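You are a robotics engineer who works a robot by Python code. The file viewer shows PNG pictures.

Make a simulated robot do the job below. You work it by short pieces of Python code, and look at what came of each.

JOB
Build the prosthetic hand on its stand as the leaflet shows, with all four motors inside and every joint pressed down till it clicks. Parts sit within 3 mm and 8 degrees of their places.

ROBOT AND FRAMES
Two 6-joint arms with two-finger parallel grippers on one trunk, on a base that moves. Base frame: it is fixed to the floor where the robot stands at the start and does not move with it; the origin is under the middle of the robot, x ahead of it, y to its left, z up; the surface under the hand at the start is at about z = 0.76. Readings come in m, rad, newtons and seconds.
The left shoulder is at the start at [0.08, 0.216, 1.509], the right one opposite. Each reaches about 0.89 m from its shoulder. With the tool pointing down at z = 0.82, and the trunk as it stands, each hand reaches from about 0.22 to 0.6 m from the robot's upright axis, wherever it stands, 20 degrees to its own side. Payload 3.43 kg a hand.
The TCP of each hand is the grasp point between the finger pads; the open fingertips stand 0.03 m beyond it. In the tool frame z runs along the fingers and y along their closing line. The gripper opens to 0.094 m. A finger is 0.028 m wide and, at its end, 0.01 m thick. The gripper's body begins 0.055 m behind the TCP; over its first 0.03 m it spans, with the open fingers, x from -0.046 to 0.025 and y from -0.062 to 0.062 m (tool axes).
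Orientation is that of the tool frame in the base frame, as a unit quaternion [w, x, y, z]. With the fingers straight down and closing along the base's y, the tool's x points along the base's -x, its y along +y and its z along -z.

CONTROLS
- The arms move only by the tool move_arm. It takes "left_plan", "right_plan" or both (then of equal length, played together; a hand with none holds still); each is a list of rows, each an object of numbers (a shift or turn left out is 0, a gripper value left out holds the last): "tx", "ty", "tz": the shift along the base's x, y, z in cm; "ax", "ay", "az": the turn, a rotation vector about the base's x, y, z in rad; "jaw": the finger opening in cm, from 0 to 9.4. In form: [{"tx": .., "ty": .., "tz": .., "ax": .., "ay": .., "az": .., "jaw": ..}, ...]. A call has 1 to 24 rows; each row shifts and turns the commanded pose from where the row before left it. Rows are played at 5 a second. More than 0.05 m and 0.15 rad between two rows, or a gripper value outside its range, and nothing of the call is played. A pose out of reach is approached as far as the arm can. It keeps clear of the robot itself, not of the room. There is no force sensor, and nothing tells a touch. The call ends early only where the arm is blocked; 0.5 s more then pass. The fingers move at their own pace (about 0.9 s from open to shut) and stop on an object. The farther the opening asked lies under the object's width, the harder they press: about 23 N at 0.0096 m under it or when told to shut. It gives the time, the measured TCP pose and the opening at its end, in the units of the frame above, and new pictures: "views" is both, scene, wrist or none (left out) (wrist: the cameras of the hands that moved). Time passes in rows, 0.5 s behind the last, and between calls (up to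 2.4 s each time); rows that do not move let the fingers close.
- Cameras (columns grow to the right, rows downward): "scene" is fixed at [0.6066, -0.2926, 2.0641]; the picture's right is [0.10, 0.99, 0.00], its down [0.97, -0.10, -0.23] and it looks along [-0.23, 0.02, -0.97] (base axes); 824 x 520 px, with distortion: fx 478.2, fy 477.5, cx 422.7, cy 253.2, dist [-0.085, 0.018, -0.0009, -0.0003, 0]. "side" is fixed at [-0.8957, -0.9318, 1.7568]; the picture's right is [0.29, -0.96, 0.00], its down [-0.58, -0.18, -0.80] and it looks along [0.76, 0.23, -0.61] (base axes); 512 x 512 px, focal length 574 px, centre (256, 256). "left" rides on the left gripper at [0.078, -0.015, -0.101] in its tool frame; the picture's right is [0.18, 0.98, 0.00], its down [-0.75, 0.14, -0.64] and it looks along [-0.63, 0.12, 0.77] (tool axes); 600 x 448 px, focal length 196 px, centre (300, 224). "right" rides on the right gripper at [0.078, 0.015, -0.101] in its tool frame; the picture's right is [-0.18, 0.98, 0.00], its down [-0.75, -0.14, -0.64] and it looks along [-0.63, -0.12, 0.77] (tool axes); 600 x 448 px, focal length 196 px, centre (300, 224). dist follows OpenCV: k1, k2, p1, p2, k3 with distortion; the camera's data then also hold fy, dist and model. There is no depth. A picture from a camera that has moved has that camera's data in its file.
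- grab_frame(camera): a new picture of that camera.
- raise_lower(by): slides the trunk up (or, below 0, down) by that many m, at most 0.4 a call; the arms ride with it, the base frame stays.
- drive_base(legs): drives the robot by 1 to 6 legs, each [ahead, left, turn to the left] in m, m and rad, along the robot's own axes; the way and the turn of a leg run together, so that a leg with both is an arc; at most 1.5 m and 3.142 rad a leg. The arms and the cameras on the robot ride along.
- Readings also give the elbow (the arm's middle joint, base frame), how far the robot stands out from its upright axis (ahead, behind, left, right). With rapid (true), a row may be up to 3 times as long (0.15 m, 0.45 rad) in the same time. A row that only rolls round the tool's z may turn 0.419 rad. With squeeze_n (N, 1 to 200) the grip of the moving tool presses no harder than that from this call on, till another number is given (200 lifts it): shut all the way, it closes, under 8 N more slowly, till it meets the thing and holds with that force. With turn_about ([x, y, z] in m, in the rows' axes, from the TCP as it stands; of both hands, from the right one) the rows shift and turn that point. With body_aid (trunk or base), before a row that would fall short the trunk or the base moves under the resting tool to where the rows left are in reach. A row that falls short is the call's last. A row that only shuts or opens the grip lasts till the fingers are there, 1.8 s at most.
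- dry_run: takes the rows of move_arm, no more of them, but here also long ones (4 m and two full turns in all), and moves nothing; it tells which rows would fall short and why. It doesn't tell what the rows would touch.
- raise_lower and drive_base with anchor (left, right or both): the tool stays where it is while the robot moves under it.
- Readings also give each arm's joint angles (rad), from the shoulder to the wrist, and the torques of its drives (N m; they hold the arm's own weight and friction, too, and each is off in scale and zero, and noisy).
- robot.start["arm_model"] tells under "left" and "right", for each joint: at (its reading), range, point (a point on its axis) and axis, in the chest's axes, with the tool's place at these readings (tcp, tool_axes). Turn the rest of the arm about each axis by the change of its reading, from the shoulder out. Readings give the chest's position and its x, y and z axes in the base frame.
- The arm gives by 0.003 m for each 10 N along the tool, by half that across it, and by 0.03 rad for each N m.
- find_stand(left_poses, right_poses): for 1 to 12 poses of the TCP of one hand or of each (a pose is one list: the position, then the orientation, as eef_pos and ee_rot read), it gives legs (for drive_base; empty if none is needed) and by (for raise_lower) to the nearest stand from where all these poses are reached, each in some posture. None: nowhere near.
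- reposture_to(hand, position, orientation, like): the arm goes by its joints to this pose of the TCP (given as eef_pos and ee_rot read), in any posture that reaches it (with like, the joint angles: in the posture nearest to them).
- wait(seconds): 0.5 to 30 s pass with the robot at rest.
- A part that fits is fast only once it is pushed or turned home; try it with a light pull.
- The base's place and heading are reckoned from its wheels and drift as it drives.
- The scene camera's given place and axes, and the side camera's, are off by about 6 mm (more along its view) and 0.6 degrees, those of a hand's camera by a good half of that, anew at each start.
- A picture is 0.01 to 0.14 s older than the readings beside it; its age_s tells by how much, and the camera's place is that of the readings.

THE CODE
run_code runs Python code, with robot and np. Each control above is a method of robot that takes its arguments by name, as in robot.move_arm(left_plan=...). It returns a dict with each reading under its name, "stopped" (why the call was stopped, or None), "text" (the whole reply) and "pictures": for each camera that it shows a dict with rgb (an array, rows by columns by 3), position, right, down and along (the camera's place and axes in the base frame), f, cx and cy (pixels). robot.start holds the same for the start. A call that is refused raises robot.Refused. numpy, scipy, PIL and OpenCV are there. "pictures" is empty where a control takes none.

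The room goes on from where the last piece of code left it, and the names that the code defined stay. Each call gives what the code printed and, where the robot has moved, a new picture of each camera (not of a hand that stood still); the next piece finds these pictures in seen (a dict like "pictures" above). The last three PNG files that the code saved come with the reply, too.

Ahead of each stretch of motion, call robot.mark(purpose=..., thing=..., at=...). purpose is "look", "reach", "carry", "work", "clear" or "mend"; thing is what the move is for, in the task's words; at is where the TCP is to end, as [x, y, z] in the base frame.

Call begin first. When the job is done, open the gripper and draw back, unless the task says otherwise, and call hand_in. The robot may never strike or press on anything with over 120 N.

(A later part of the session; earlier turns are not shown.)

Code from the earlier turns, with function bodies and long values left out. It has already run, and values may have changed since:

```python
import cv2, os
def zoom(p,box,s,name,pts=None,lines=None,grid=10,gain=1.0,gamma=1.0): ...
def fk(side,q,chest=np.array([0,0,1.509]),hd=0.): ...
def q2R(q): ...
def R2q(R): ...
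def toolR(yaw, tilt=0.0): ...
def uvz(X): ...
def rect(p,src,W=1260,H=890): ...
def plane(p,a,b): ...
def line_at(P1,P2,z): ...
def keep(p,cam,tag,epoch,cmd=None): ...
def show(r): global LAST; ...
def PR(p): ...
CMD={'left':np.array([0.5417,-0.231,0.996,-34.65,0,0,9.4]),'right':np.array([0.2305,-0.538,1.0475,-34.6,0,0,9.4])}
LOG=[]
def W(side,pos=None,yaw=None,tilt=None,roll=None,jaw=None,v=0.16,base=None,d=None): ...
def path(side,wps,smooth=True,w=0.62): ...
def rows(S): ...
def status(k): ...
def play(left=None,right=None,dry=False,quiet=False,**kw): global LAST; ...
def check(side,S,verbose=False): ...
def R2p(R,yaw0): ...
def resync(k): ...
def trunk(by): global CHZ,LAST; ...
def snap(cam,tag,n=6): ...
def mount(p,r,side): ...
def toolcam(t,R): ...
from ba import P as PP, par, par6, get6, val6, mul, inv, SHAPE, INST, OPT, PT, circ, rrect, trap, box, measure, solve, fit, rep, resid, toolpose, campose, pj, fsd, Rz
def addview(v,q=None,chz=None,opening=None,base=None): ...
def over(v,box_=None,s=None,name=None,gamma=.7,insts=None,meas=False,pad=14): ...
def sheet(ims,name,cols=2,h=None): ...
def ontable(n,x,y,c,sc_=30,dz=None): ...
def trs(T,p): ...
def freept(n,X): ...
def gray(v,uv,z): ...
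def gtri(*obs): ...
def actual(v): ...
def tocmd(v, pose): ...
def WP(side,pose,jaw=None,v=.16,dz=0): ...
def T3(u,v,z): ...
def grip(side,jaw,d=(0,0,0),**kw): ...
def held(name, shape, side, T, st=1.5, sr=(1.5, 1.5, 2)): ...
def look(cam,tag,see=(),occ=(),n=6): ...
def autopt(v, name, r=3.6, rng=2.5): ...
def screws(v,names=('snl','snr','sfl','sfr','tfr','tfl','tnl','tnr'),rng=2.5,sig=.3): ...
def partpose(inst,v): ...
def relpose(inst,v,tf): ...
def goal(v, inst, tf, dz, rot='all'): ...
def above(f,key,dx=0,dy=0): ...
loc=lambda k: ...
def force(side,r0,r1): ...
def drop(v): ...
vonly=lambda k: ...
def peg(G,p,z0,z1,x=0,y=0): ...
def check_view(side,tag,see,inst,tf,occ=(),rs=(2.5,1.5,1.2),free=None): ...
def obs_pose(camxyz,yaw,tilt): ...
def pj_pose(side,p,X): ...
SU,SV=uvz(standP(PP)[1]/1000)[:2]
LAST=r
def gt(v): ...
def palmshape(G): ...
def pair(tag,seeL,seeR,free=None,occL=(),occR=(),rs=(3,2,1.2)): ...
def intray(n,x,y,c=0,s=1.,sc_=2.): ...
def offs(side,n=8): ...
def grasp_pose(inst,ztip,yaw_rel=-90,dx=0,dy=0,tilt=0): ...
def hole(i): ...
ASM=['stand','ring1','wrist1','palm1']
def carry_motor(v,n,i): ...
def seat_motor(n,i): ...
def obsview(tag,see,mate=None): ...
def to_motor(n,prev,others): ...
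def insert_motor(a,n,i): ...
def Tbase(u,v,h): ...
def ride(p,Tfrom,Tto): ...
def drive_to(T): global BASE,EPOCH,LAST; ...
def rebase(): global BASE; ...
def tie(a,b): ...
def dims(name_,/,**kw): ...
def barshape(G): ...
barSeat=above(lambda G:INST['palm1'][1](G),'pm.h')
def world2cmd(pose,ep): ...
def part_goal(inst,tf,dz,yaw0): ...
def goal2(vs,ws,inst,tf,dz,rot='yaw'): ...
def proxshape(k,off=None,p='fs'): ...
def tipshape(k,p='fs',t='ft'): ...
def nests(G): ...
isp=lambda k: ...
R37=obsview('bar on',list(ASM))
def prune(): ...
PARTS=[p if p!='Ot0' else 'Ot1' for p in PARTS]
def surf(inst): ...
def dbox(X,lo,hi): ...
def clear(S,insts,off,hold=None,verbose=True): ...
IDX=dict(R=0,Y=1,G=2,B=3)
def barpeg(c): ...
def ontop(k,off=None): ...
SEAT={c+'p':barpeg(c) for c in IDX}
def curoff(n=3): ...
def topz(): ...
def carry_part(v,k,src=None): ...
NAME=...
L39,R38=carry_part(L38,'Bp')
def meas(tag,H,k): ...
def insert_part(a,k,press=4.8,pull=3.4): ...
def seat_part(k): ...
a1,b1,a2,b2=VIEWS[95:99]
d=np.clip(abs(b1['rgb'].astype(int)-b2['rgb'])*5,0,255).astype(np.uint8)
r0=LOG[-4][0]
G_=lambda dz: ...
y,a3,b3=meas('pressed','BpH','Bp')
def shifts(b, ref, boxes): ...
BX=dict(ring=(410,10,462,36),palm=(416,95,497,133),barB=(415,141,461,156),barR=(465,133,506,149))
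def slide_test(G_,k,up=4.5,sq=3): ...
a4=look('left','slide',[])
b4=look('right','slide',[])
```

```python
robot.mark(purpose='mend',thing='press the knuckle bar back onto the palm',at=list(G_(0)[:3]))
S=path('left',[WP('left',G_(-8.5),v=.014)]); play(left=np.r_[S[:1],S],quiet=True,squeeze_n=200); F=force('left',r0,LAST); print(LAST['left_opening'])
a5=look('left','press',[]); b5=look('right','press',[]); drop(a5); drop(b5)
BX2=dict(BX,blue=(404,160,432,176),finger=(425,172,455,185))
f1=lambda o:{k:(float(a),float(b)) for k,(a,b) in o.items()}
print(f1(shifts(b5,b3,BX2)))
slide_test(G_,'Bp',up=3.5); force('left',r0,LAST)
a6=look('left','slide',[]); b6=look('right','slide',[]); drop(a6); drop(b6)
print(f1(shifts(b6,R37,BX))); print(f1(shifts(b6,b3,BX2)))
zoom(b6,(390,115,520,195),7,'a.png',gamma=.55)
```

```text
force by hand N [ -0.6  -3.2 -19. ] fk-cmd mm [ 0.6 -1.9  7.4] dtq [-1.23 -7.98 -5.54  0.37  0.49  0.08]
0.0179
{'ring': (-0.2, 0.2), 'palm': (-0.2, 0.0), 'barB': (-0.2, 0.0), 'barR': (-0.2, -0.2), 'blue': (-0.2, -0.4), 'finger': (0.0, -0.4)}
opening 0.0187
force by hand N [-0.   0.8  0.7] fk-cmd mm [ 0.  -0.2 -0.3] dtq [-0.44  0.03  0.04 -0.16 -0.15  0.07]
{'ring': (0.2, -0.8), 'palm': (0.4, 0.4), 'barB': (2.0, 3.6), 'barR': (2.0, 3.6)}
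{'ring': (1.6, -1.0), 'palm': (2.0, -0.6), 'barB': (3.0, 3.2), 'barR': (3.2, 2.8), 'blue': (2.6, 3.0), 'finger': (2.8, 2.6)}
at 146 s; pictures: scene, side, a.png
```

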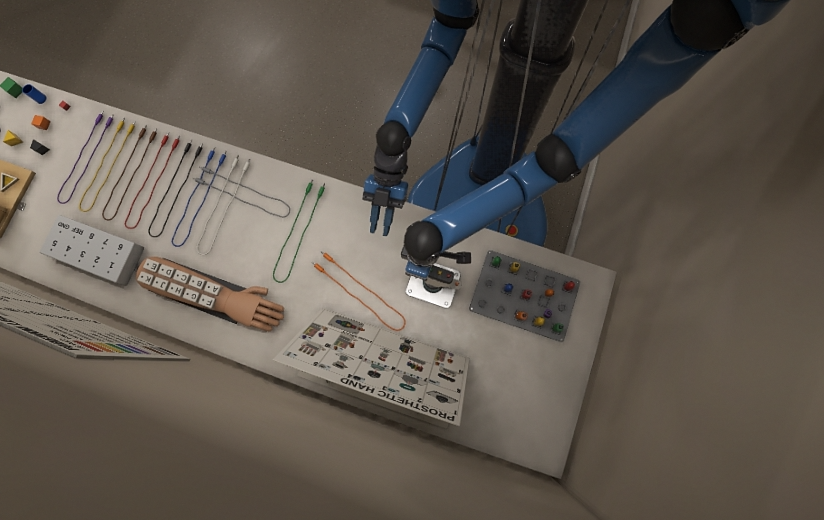

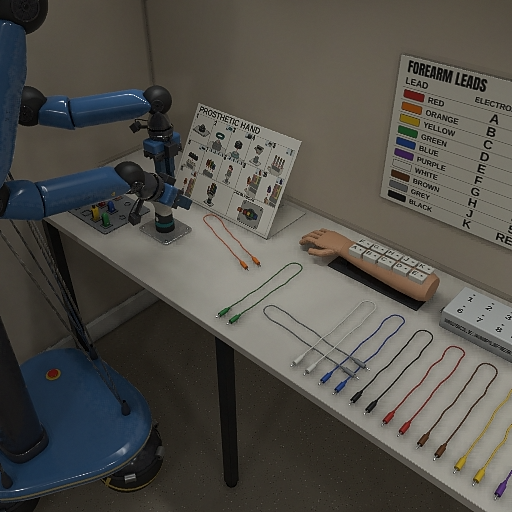

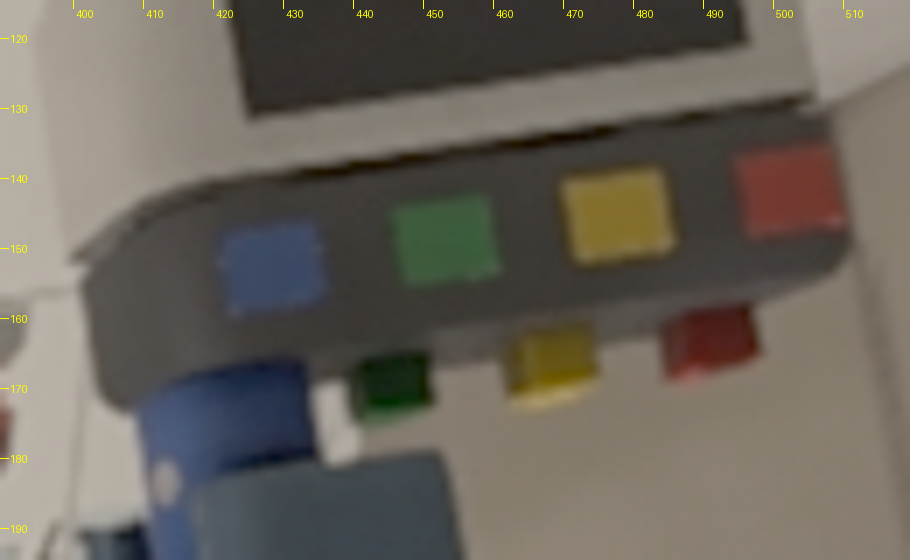

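```python
NAME['bar']='knuckle bar'
gb=grasp_pose('bar1',8)+L39['cmd'][:6]-actual(L39); print(gb,CMD['left'])
robot.mark(purpose='mend',thing='knuckle bar: grip at its middle and press',at=list(gb[:3]))
play(left=path('left',[WP('left',G_(-.5),v=.015)]),quiet=True)
grip('left',4.2,quiet=True,squeeze_n=200); seat_part('Bp')
S=path('left',[WP('left',gb,4.2,.06,dz=.02),WP('left',gb,4.2,.05)]); assert clear(S,ASM[3:],curoff(1))>3
play(left=S,quiet=True)
L40=look('left','at bar1',list(ASM)); screws(L40); R39=obsview('at bar1',list(ASM),L40)
fit([L40,R39],free=lambda k:k[0]=='v' or k.startswith('BpS'),rs=(3,2,1.2)); resid([L40,R39]); rep('BpS')
print('bar in tool',mul(inv(toolpose(PP,L40)),INST['bar1'][1](PP))[1]); print(f1(shifts(R39,R37,dict(palm=BX['palm'],barB=(415,141,436,156)))))
sheet([over(L40,(255,80,345,255),4),zoom(R39,(390,115,520,215),7,None,gamma=.55)],'a.png')
```

```text
[   0.3956   -0.2421    0.9415 -113.6892    0.1041   -0.1642] [   0.3822   -0.2714    0.9749 -113.4973    0.328    -0.4467    0.    ]
clearance {'palm1': (9.4, 'tip'), 'bar1': (6.2, 'tip'), 'BpS': (11.9, 'finger')}
107 left at bar1 [-0.39 -0.25 -0.85  0.09 -0.06  0.05] stand 0.37/46 ring1 0.33/33 wrist1 0.29/32 palm1 0.30/90 bar1 0.43/277 BpS 0.23/5 pts 0.33
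108 right at bar1 [ 0.01 -0.42 -0.11  0.06  0.01  0.01] stand 0.28/107 ring1 0.19/81 wrist1 0.33/73 palm1 0.23/134 bar1 0.47/88 BpS 0.26/67
BpS .x=-0.42(0.22) .y=0.37(0.22) .z=0.43(0.14) .a=-0.10(0.34) .b=-0.03(0.37) .c=0.15(1.32)
bar in tool [-0.4469  0.1451 38.0117]
{'palm': (0.6, 0.4), 'barB': (1.0, 0.2)}
at 150 s; pictures: scene, left, side, a.png
```

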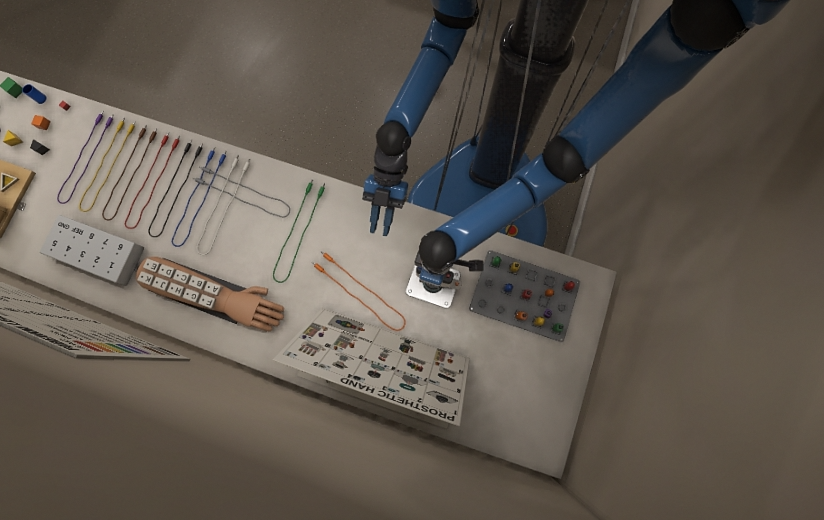

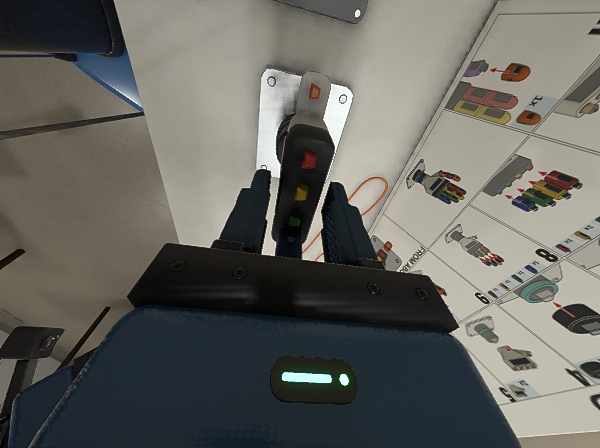

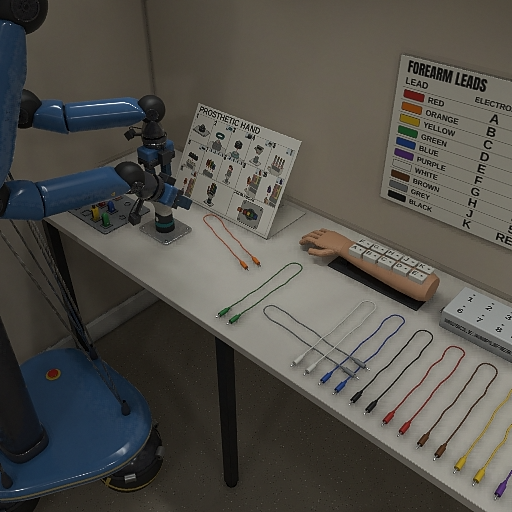

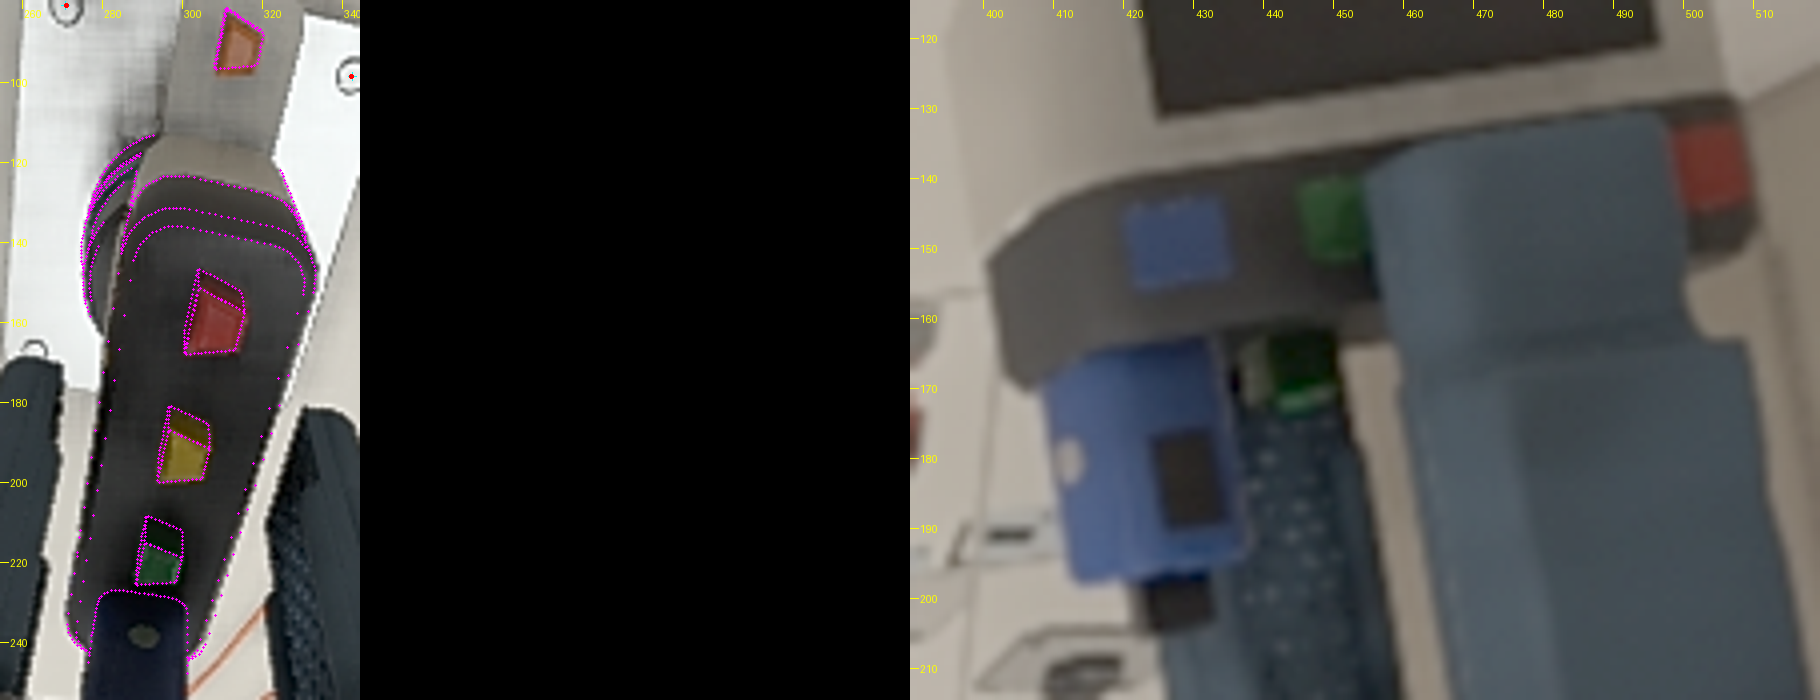

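```python
grip('left',0,quiet=True); print(LAST['left_opening']); r0=LAST; g0=CMD['left'][:6].copy(); Gb=lambda dz:g0+[0,0,dz/1000,0,0,0]
play(left=path('left',[WP('left',Gb(-6),v=.012)]),quiet=True); force('left',r0,LAST)
b7=look('right','press',[]); drop(b7)
BX3=dict(palm=(416,95,497,122),barB=(415,141,440,156),blue=(408,168,436,198),finger=(456,150,480,175))
print(f1(shifts(b7,R39,BX3)))
slide_test(Gb,'bar',up=4.5,sq=4); force('left',r0,LAST)
b8=look('right','slide',[]); drop(b8); print(f1(shifts(b8,R39,BX3)),f1(shifts(b8,b7,BX3)))
zoom(b8,(390,105,520,205),7,'a.png',gamma=.55)
```

```text
0.0297
force by hand N [  1.1  -2.5 -13.6] fk-cmd mm [ 0.7 -1.2  4.5] dtq [ 0.15 -4.79 -3.71  0.11  0.57 -0.04]
{'palm': (-1.8, 0.4), 'barB': (-3.2, 1.0), 'blue': (-2.4, 0.4), 'finger': (5.6, 7.0)}
opening 0.0302
force by hand N [-2.6  0.4  6.7] fk-cmd mm [-0.8 -1.4 -2. ] dtq [-0.49  2.13  1.84  0.49 -0.33  0.  ]
{'palm': (0.4, -0.4), 'barB': (-1.2, 0.8), 'blue': (-1.0, 0.4), 'finger': (-2.4, 4.0)} {'palm': (2.2, -0.8), 'barB': (1.8, -0.2), 'blue': (1.6, 0.0), 'finger': (2.8, 2.0)}
at 154 s; pictures: scene, left, side, a.png
```

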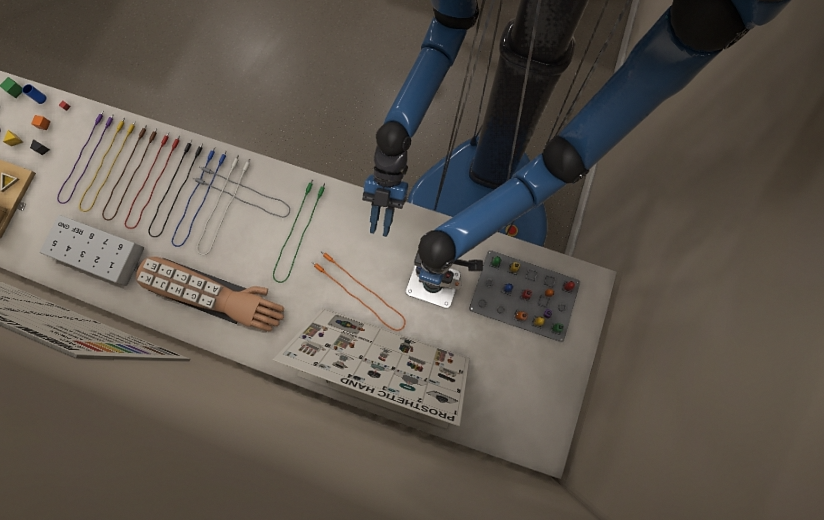

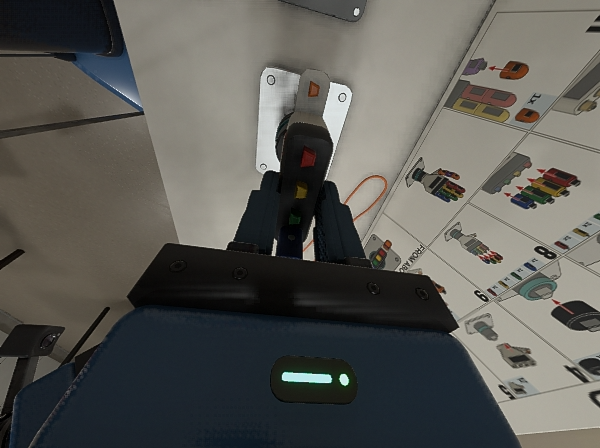

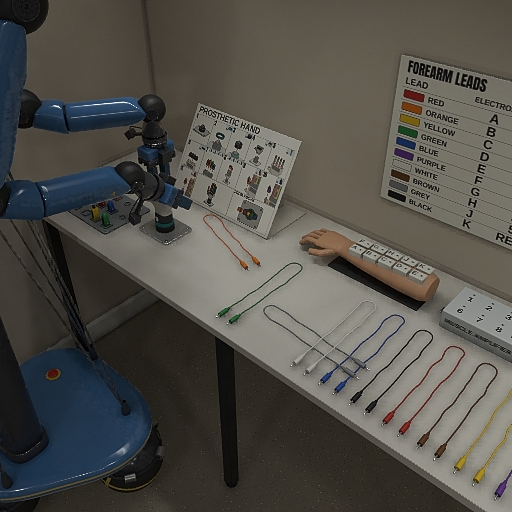

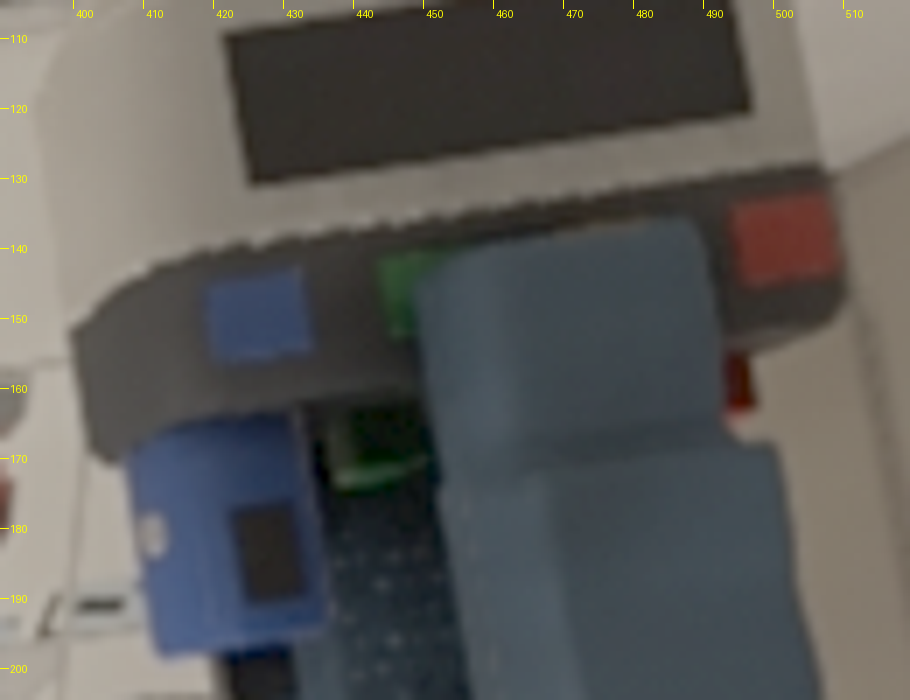

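```python
def newbar(tag):
    # the bar may have latched a little differently: new pose for the views from here on
    global BARN
    old=BARN; BARN='bar'+tag
    par6(BARN,(.8,.8,.8),(.3,.3,.8),v=val6(old),reset=True); INST[BARN]=('bar',lambda G,v=None,n=BARN:mul(barSeat(G),get6(G,n)))
    ASM[ASM.index(old)]=BARN
BARN='bar1'; drop(L40); drop(R39); newbar('2')
def barpeg(c): return lambda G,v=None:mul(INST[BARN][1](G),(np.eye(3),np.array([0,(1.5-IDX[c])*G['pm.p'],G['br.h']])))
SEAT.update({c+'p':barpeg(c) for c in IDX})
def to_part(k,prev,ztip,dy=2,dx=0,jaw=2.8,rel=3.0,src=None,fitalso=()):
    src=src or k+'0'; off=curoff()
    robot.mark(purpose='clear',thing=NAME[prev],at=list(CMD['left'][:3]+[0,0,.04]))
    g=grasp_pose(src,ztip,dy=dy,dx=dx)+off; gu=uvz(g[:3]); zt=max(CMD['left'][2]+.015,(topz()+38)/1000)
    c=CMD['left'].copy(); CMD['left'][6]=rel
    S=path('left',[W('left',CMD['left'][:3]*[1,1,0]+[0,0,zt+.006],v=.1),W('left',T3(SU+(gu[0]-SU)*.3,SV+.11,zt-.002),g[3],g[4],g[5],v=.2),WP('left',g,jaw,.2,dz=.055),WP('left',g,jaw,.07)]); CMD['left']=c
    assert clear(S,PARTS+ASM[3:],off)>1.5
    grip('left',rel,quiet=True,squeeze_n=200)
    robot.mark(purpose='reach',thing=NAME[k],at=list(g[:3]))
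    play(left=S,quiet=True)
    a=look('left','at '+k,list(PARTS)); screws(a); b=obsview('after '+prev,list(ASM))
    fit([a,b],free=lambda q:q[0]=='v' or q.split('.')[0] in (prev+'S',)+tuple(fitalso),rs=(3,2,1.2)); resid([a,b]); rep(prev+'S',*fitalso)
    print('in tool',mul(inv(toolpose(PP,a)),INST[src][1](PP))[1],'err',((np.array(LAST['left_eef_pos'])-CMD['left'][:3])*1000).round(1)); return a,b
L41,R40=to_part('Gp','bar',22,rel=4.2,fitalso=('bar2','BpS'))
print(f1(shifts(R40,R37,BX)))
sheet([over(R40,(390,105,520,215),5.5),over(L41,(250,130,350,240),5.5)],'a.png')
```

```text
clearance {'Gp0': (4.9, 'finger'), 'bar2': (5.8, 'tip')}
111 left at Gp [-0.41  0.1   0.1   0.13  0.02  0.01] Gp0 0.30/52 Yt0 0.37/21 Rt0 0.37/53 Ot1 0.58/36 pts 0.57
112 right after bar [-0.1  -0.14 -0.12  0.   -0.03  0.03] stand 0.32/104 ring1 0.20/73 wrist1 0.34/76 palm1 0.24/143 bar2 0.32/238 BpS 0.34/84
barS 
bar2 .x=0.09(0.44) .y=0.17(0.35) .z=-0.18(0.16) .a=-0.16(0.14) .b=0.03(0.25) .c=0.76(0.30)
BpS .x=0.07(0.35) .y=-0.09(0.27) .z=0.53(0.18) .a=0.05(0.35) .b=0.11(0.37) .c=0.68(1.43)
in tool [-2.8173 -0.5444 51.7983] err [ 3.1  2.4 -0.7]
{'ring': (0.2, -0.4), 'palm': (0.4, 0.4), 'barB': (-0.6, 1.2), 'barR': (0.0, 1.2)}
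at 159 s; pictures: scene, left, side, a.png
```

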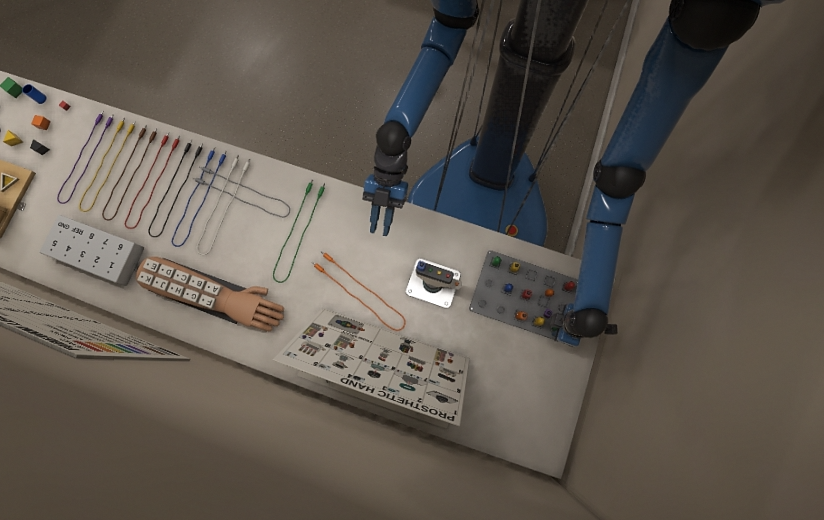

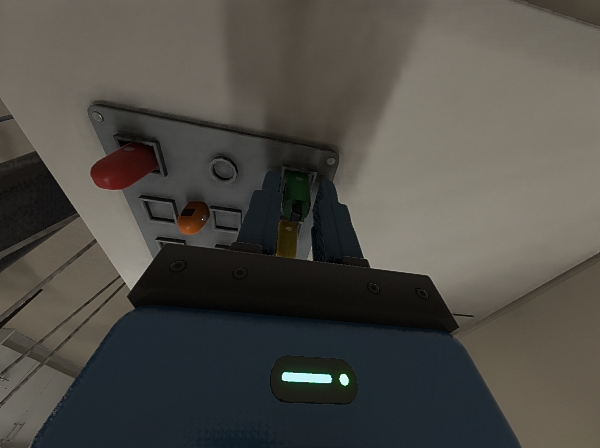

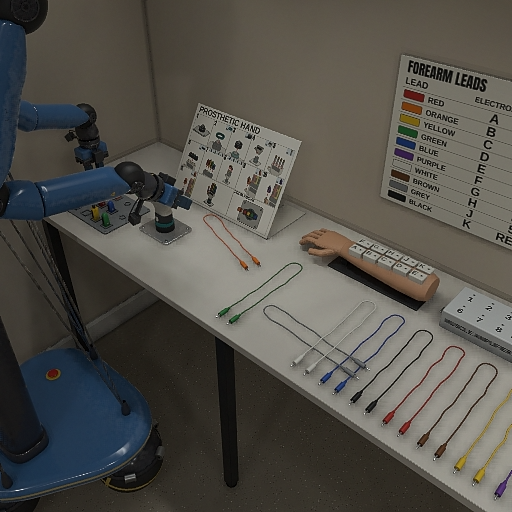

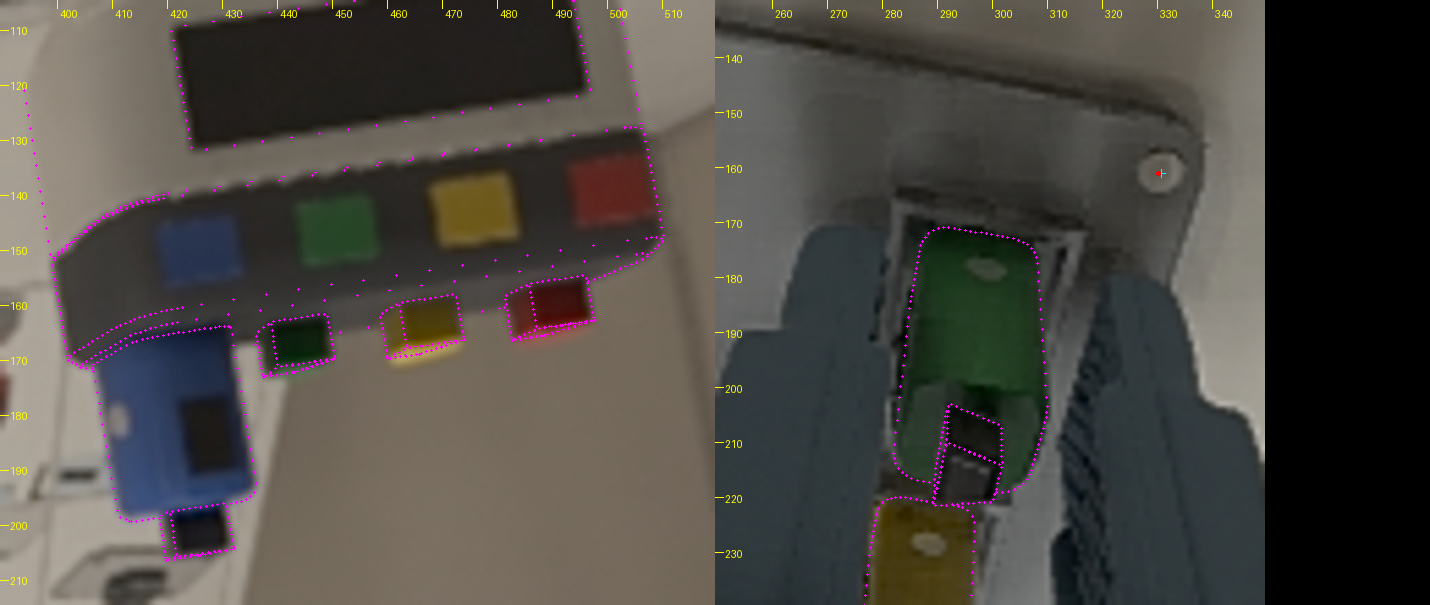

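```python
def pbox(v,inst,x0,x1,y0,y1,z0,z1,vv=None):
    T=INST[inst][1](PP,v); X=np.array([trs(T,[x,y,z]) for x in (x0,x1) for y in (y0,y1) for z in (z0,z1)]); p=pj(v,campose(PP,v),X)
    return tuple(int(round(a)) for a in np.r_[p.min(0),p.max(0)])
def insert_part(a,k,press=4.5,sq=2,up=4.5):
    H=k+'H'; y=relpose(H,a,SEAT[k]); assert np.hypot(*y[:2])<2.6 and abs(y[3:]).max()<4 and 9<y[2]<15
    G_=lambda dz:goal(a,H,SEAT[k],dz,None); r0=LAST; gs={z:G_(z) for z in (0,1)}; G_=lambda dz:gs[0]+(gs[1]-gs[0])*dz
    robot.mark(purpose='work',thing=NAME[k]+': press onto its peg',at=list(G_(0)[:3]))
    play(left=path('left',[WP('left',G_(9.5),v=.01),WP('left',G_(4.5),v=.014)]),quiet=True); F=force('left',r0,LAST); assert F[2]>-5.5
    play(left=path('left',[WP('left',G_(-press),v=.016)]),quiet=True); F=force('left',r0,LAST)
    y,a1,b1=meas('pressed',H,k); assert y[2]<1.8
    return test_part(G_,k,b1,r0,sq,up)
def test_part(G_,k,b1,r0,sq=2,up=4.5):
    global GLAST; GLAST=(G_,r0)
    H=k+'H'; B=dict(palm=(416,100,470,133),bar=(415,141,461,157),part=pbox(b1,H,-9,-9,-12,11,-2,11))
    slide_test(G_,k,up=up,sq=sq); F=force('left',r0,LAST)
    a2=look('left','slide',[]); b2=look('right','slide',[]); drop(a2); drop(b2)
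    s=f1(shifts(b2,b1,B)); s0=f1(shifts(b2,R40,dict(palm=B['palm'],bar=B['bar'],ring=BX['ring'])))
    print('==> vs pressed',s,'vs rest',s0)
    im=[zoom(v,(385,100,535,260),4.5,None,gamma=.55) for v in (b1,b2)]; sheet(im,'a.png')
    ok=s['part'][1]-s['palm'][1]<1.6 and abs(s0['bar'][1]-s0['palm'][1])<1.0 and abs(s0['ring'][1]-s0['palm'][1])<1.6
    print('FAST' if ok else 'NOT FAST'); 
    if ok: seat_part(k)
    return ok
L42,R41=carry_part(L41,'Gp')
ok=insert_part(L42,'Gp')
```

```text
opening 0.0181
clearance {'bar2': (3.4, 'held'), 'BpS': (4.5, 'held')}
113 left Gp over peg [-0.01  0.45 -0.16 -0.15  0.06 -0.04] GpH 0.38/58 stand 0.32/38 ring1 0.40/27 wrist1 0.27/25 palm1 0.29/64 bar2 0.33/208 BpS 0.42/22 pts 0.88
114 right Gp over peg [ 0.04 -0.02 -0.03 -0.01 -0.02  0.02] GpH 0.28/12 stand 0.30/105 ring1 0.16/80 wrist1 0.33/69 palm1 0.23/142 bar2 0.28/225 BpS 0.31/69 pts 0.91
GpH .x=0.01(0.31) .y=0.09(0.28) .z=-1.14(0.30) .a=0.72(0.39) .b=-0.18(0.36) .c=0.22(0.84)
rel GpH pos [-0.51 -0.67 11.91] rot [ 0.66 -0.29  0.04] sd [0.28 0.3  0.25 0.39 0.37 0.84]
force by hand N [0.2 0.2 0.4] fk-cmd mm [-0.5 -0.7 -1.2] dtq [ 0.01  0.68 -0.26 -0.08 -0.06  0.03]
force by hand N [  1.7  -1.3 -10.9] fk-cmd mm [-0.1 -2.1  3.5] dtq [ 0.1  -3.52 -3.54 -0.22  0.33  0.01]
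115 left pressed [-0.5   1.12 -0.47 -0.12  0.11  0.1 ] GpH 0.40/49 stand 0.38/37 ring1 0.34/27 wrist1 0.35/28 palm1 0.24/65 bar2 0.29/211 BpS 0.52/50 pts 0.81
116 right pressed [-0.35  0.25  0.89 -0.07 -0.06  0.09] GpH 0.52/5 stand 0.29/106 ring1 0.18/83 wrist1 0.35/71 palm1 0.22/143 bar2 0.29/178 BpS 0.33/66 pts 1.01
rel GpH pos [ 0.16 -0.77 -0.39] rot [ 0.55 -0.2   0.1 ] sd [0.06 0.07 0.24 0.05 0.04 0.07]
opening 0.0187
force by hand N [-0.4  0.6  4.2] fk-cmd mm [ 0.1 -1.1 -1.8] dtq [ 0.36  2.11  0.89  0.06 -0.18  0.  ]
==> vs pressed {'palm': (0.8, -0.2), 'bar': (1.0, 0.0), 'part': (1.2, -0.2)} vs rest {'palm': (0.0, -0.2), 'bar': (0.2, -0.2), 'ring': (0.0, -0.6)}
FAST
at 168 s; pictures: scene, left, side, a.png
```

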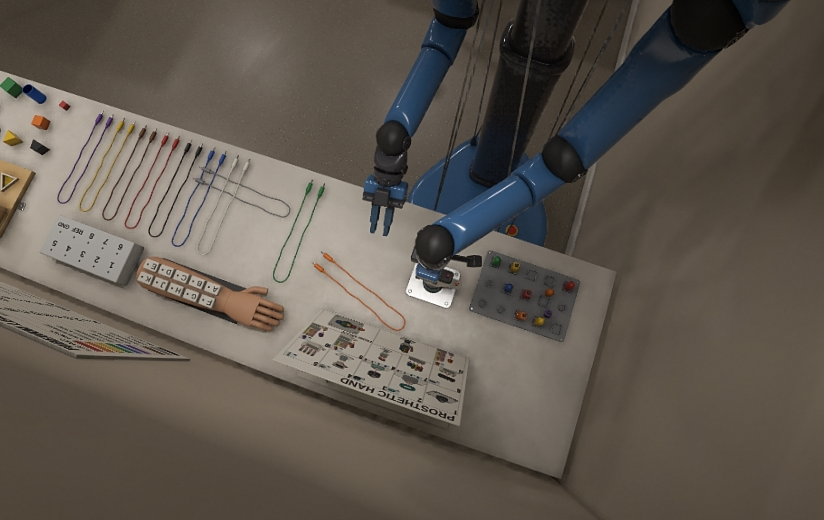

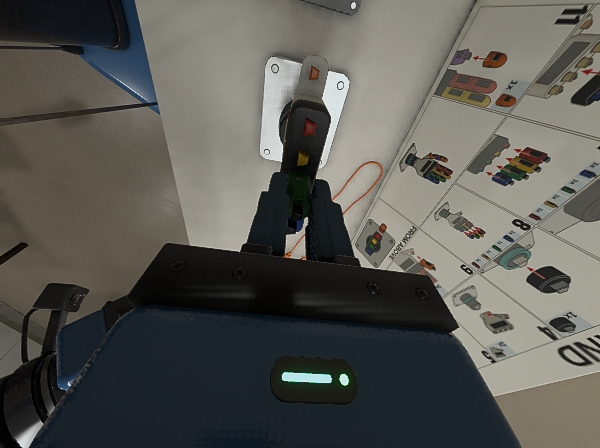

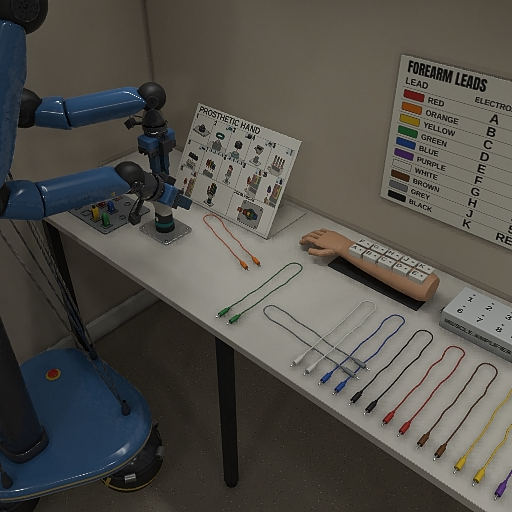

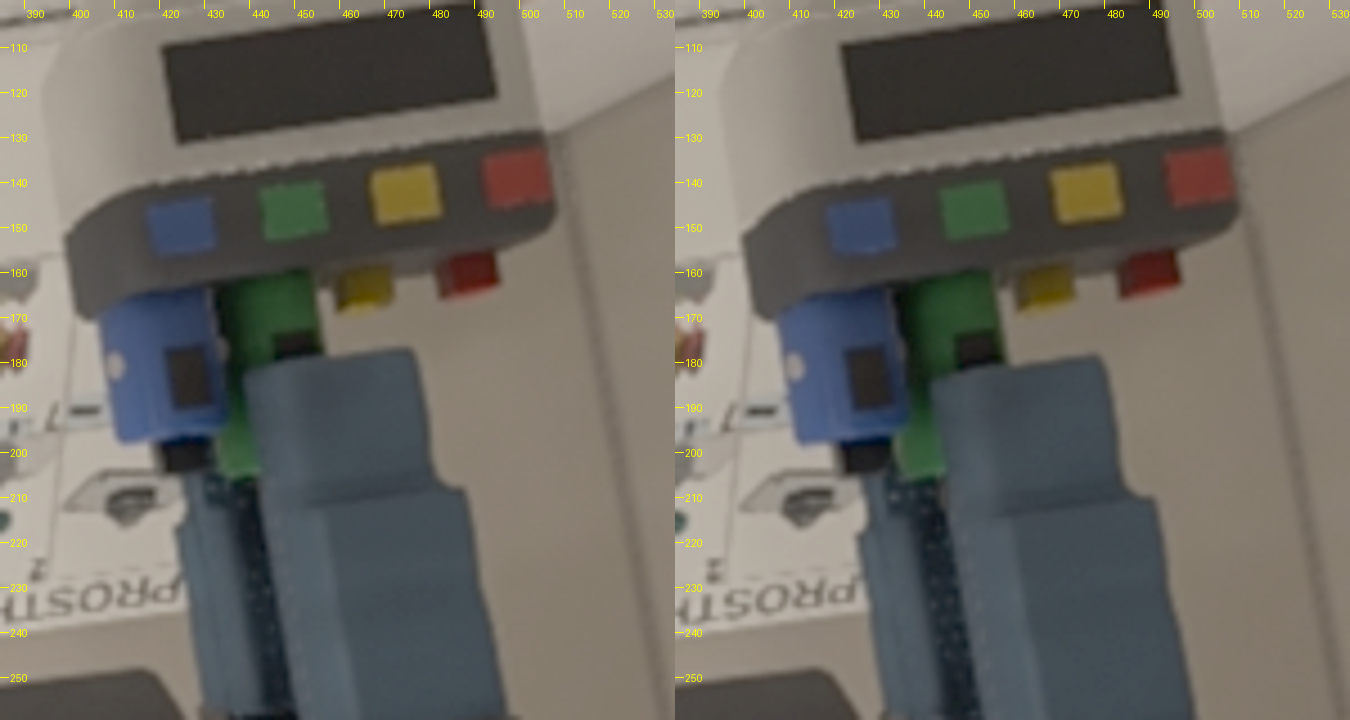

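```python
print({k:round(v,2) for k,v in PP.items() if not k.startswith('v') and not k.startswith('ep')})
print(CMD)
print(list(INST))
import ba
print([n for n in dir(ba) if not n.startswith('_')])
from PIL import Image
for c in ['left','right','scene']:
    r=robot.grab_frame(camera=c)
    im=r['pictures'][c]['rgb'] if 'pictures' in r else r['rgb']
    Image.fromarray(im).resize((im.shape[1]*2,im.shape[0]*2),Image.LANCZOS).save('g_%s.png'%c)
```

```text
(0.25), 'wristH.b': np.float64(0.43), 'wristH.c': np.float64(0.66), 'pm.h': np.float64(76.99), 'pm.a': np.float64(15.16), 'pm.b': np.float64(45.62), 'pm.r': np.float64(8.2), 'pm.p': np.float64(22.46), 'pm.hr': np.float64(7.12), 'pm.ty': np.float64(61.5), 'pm.tz': np.float64(36.08), 'pm.td': np.float64(7.49), 'pm.tw': np.float64(9.31), 'pm.tn': np.float64(4.99), 'pm.tc': np.float64(-0.03), 'pm.tx': np.float64(0.09), 'pm.th': np.float64(4.6), 'pm.h2': np.float64(42.5), 'palm0.x': np.float64(821.31), 'palm0.y': np.float64(-1.23), 'palm0.c': np.float64(108.38), 'wrist1.x': np.float64(-0.19), 'wrist1.y': np.float64(0.32), 'wrist1.z': np.float64(-0.51), 'wrist1.a': np.float64(0.15), 'wrist1.b': np.float64(0.31), 'wrist1.c': np.float64(0.22), 'palmH.x': np.float64(-0.46), 'palmH.y': np.float64(-0.19), 'palmH.z': np.float64(0.32), 'palmH.a': np.float64(-0.19), 'palmH.b': np.float64(0.04), 'palmH.c': np.float64(-0.01), 'pm.a0': 21.0, 'pm.b0': 24.0, 'pm.r0': 12.0, 'pm.py': np.float64(33.08), 'pm.pz0': np.float64(49.28), 'pm.pz1': np.float64(70.73), 'pm.pt': np.float64(0.27), 'pm.la': 12.0, 'pm.lb': 75.0, 'pm.lr': 7.0, 'mo.r1': np.float64(6.45), 'mo.r2': np.float64(6.26), 'mo.r3': np.float64(2.39), 'mo.z1': np.float64(35.05), 'mo.z2': np.float64(46.83), 'mo.z3': np.float64(48.98), 'mo.c': np.float64(1.35), 'motA.x': np.float64(-0.05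), 'motA.y': np.float64(-104.99), 'motA.c': 0.0, 'motB.x': np.float64(59.96), 'motB.y': np.float64(-105.08), 'motB.c': 0.0, 'motC.x': np.float64(60.02), 'motC.y': np.float64(-52.47), 'motC.c': 0.0, 'motD.x': np.float64(-0.05), 'motD.y': np.float64(105.22), 'motD.c': 0.0, 'palm1.x': np.float64(-0.17), 'palm1.y': np.float64(0.08), 'palm1.z': np.float64(1.68), 'palm1.a': np.float64(-0.1), 'palm1.b': np.float64(-0.47), 'palm1.c': np.float64(-0.03), 'mb.c': np.float64(1.01), 'motBH.x': np.float64(-0.05), 'motBH.y': np.float64(-0.1), 'motBH.z': np.float64(-0.26), 'motBH.a': np.float64(0.19), 'motBH.b': np.float64(0.66), 'motBH.c': 0.0, 'motB1.x': np.float64(-0.07), 'motB1.y': np.float64(0.53), 'motB1.z': np.float64(-34.66), 'motB1.a': np.float64(-0.0), 'motB1.b': np.float64(-0.05), 'motB1.c': 0.0, 'motAH.x': np.float64(-0.11), 'motAH.y': np.float64(-0.99), 'motAH.z': np.float64(0.21), 'motAH.a': np.float64(0.11), 'motAH.b': np.float64(1.59), 'motAH.c': 0.0, 'motA1.x': np.float64(-0.23), 'motA1.y': np.float64(0.43), 'motA1.z': np.float64(-34.73), 'motA1.a': np.float64(-0.02), 'motA1.b': np.float64(0.0), 'motA1.c': 0.0, 'motCH.x': np.float64(-0.41), 'motCH.y': np.float64(0.04), 'motCH.z': np.float64(-0.22), 'motCH.a': np.float64(0.23), 'motCH.b': np.float64(-0.1), 'motCH.c': 0.0, 'motC1.x': np.float64(0.27), 'motC1.y': np.float64(-0.09), 'motC1.z': np.float64(-34.77), 'motC1.a': np.float64(0.04), 'motC1.b': np.float64(-0.02), 'motC1.c': 0.0, 'motDH.x': np.float64(-0.29), 'motDH.y': np.float64(-0.61), 'motDH.z': np.float64(-0.2), 'motDH.a': np.float64(0.39), 'motDH.b': np.float64(1.0), 'motDH.c': 0.0, 'motD1.x': np.float64(0.05), 'motD1.y': np.float64(-0.04), 'motD1.z': np.float64(-34.85), 'motD1.a': np.float64(-0.01), 'motD1.b': np.float64(0.01), 'motD1.c': 0.0, 'br.a': np.float64(14.74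), 'br.b': np.float64(45.75), 'br.r': np.float64(8.18), 'br.h': np.float64(20.95), 'br.c': np.float64(1.92), 'br.z0': np.float64(0.3), 'fp.d': np.float64(7.06), 'fp.w': np.float64(9.83), 'fp.n': np.float64(5.73), 'fp.c': np.float64(-0.03), 'fp.x': np.float64(0.08), 'fp.h': np.float64(8.12), 'bar0.x': np.float64(47.28), 'bar0.y': np.float64(-1058.57), 'bar0.c': np.float64(-160.86), 'barH.x': np.float64(-0.25), 'barH.y': np.float64(0.3), 'barH.z': np.float64(0.11), 'barH.a': np.float64(-0.17), 'barH.b': np.float64(0.21), 'barH.c': np.float64(0.3), 'fs.a': np.float64(9.06), 'fs.b': np.float64(9.03), 'fs.r': np.float64(4.17), 'fs.a1': np.float64(9.05), 'fs.b1': np.float64(8.85), 'fs.c': np.float64(1.35), 'fs.pw': 5.0, 'fs.p0': 8.0, 'fs.pt': 0.2, 'h.Bp': np.float64(30.1), 'h.Gp': np.float64(40.3), 'h.Yp': np.float64(43.17), 'h.Rp': np.float64(38.63), 'h.Bt': np.float64(37.35), 'h.Gt': np.float64(44.66), 'h.Yt': np.float64(48.91), 'h.Rt': np.float64(43.95), 'h.Ob': np.float64(32.31), 'h.Pu': np.float64(26.21), 'h.Ot': np.float64(29.89), 'ft.k1': np.float64(10.52), 'ft.k2': np.float64(3.33), 'ft.s1': np.float64(0.95), 'ft.s2': np.float64(0.78), 'ft.s3': np.float64(0.44), 'ob.y': np.float64(7.57), 'Bp0.x': np.float64(-60.15), 'Bp0.y': np.float64(52.67), 'Bp0.c': np.float64(0.75), 'Gp0.x': np.float64(60.04), 'Gp0.y': np.float64(105.19), 'Gp0.c': np.float64(-0.1), 'Yp0.x': np.float64(-60.11), 'Yp0.y': np.float64(-52.64), 'Yp0.c': np.float64(-0.75), 'Rp0.x': np.float64(-0.08), 'Rp0.y': np.float64(-0.11), 'Rp0.c': np.float64(0.11), 'Bt0.x': np.float64(-1.14), 'Bt0.y': np.float64(-51.74), 'Bt0.c': np.float64(0.32), 'Gt0.x': np.float64(-60.15), 'Gt0.y': np.float64(-105.33), 'Gt0.c': np.float64(0.18), 'Yt0.x': np.float64(60.04), 'Yt0.y': np.float64(52.47), 'Yt0.c': np.float64(-0.33), 'Rt0.x':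 np.float64(-59.99), 'Rt0.y': np.float64(105.33), 'Rt0.c': np.float64(0.69), 'Ob0.x': np.float64(59.91), 'Ob0.y': np.float64(-0.53), 'Ob0.c': np.float64(0.14), 'ft.x1': np.float64(-0.06), 'ft.x2': np.float64(-0.05), 'ft.x3': np.float64(-1.05), 'fs.x1': np.float64(-0.03), 'ts.a': np.float64(9.17), 'ts.b': np.float64(8.51), 'ts.r': np.float64(5.12), 'ts.a1': np.float64(9.44), 'ts.b1': np.float64(9.38), 'ts.c': np.float64(1.53), 'ts.x1': np.float64(0.02), 'tt.k1': np.float64(10.11), 'tt.k2': np.float64(3.48), 'tt.s1': np.float64(0.96), 'tt.s2': np.float64(0.78), 'tt.s3': np.float64(0.35), 'tt.x1': np.float64(0.16), 'tt.x2': np.float64(-0.2), 'tt.x3': np.float64(0.0), 'pu.y': np.float64(4.64), 'ne.a': np.float64(14.22), 'ne.b': np.float64(13.31), 'ne.w': np.float64(1.82), 'ne.h': np.float64(0.64), 'ne.px': np.float64(60.15), 'ne.py': np.float64(52.64), 'Pu0.x': np.float64(32.01), 'Pu0.y': np.float64(72.48), 'Pu0.c': np.float64(166.38), 'Ot0.x': np.float64(-25.58), 'Ot0.y': np.float64(59.11), 'Ot0.c': np.float64(-80.08), 'bar1.x': np.float64(-0.35), 'bar1.y': np.float64(0.17), 'bar1.z': np.float64(-0.19), 'bar1.a': np.float64(-0.07), 'bar1.b': np.float64(-0.08), 'bar1.c': np.float64(0.34), 'Ot1.x': np.float64(-25.42), 'Ot1.y': np.float64(59.42), 'Ot1.c': np.float64(-80.89), 'BpH.x': np.float64(0.31), 'BpH.y': np.float64(0.05), 'BpH.z': np.float64(-0.63), 'BpH.a': np.float64(-0.13), 'BpH.b': np.float64(-0.49), 'BpH.c': np.float64(0.54), 'BpS.x': np.float64(0.07), 'BpS.y': np.float64(-0.09), 'BpS.z': np.float64(0.53), 'BpS.a': np.float64(0.05), 'BpS.b': np.float64(0.11), 'BpS.c': np.float64(0.68), 'bar2.x': np.float64(0.09), 'bar2.y': np.float64(0.17), 'bar2.z': np.float64(-0.18), 'bar2.a': np.float64(-0.16), 'bar2.b': np.float64(0.03), 'bar2.c': np.float64(0.76), 'GpH.x': np.float64(0.01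), 'GpH.y': np.float64(0.09), 'GpH.z': np.float64(-1.14), 'GpH.a': np.float64(0.72), 'GpH.b': np.float64(-0.18), 'GpH.c': np.float64(0.22), 'GpS.x': 0.0, 'GpS.y': 0.0, 'GpS.z': 0.0, 'GpS.a': 0.0, 'GpS.b': 0.0, 'GpS.c': 0.0}
{'left': array([   0.3925,   -0.2497,    0.9801, -113.2352,    0.3804,   -0.3117,    0.    ]), 'right': array([  0.2657,  -0.361 ,   0.9634, -18.8   ,  48.    ,   0.    ,   2.    ])}
['stand', 'ring0', 'wrist0', 'ringH', 'screws', 'ring1', 'ringH2', 'wristH', 'palm0', 'wrist1', 'palmH', 'motA', 'motB', 'motC', 'motD', 'palm1', 'motBH', 'motB1', 'motAH', 'motA1', 'motCH', 'motC1', 'motDH', 'motD1', 'bar0', 'barH', 'Bp0', 'Gp0', 'Yp0', 'Rp0', 'Bt0', 'Gt0', 'Yt0', 'Rt0', 'Ob0', 'nests', 'Pu0', 'Ot0', 'bar1', 'Ot1', 'BpH', 'BpS', 'bar2', 'GpH', 'GpS']
['COV', 'EXTRA', 'INST', 'K6', 'MOUNT', 'OPT', 'P', 'PRI', 'PT', 'Rot', 'Rz', 'SHAPE', 'SIG', 'Tr', 'box', 'campose', 'circ', 'cv2', 'edge_res', 'edges', 'fit', 'flat', 'fsd', 'gaussian_filter1d', 'get6', 'gripper_tris', 'handeye', 'inv', 'map_coordinates', 'measure', 'mul', 'np', 'occluded', 'par', 'par6', 'pj', 'pt_res', 'rep', 'resid', 'rrect', 'rv', 'samples', 'scene_tris', 'scipy', 'sd', 'solve', 'toolpose', 'trap', 'tris', 'val6', 'verts']
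at 168 s; pictures: g_left.png, g_right.png, g_scene.png
```

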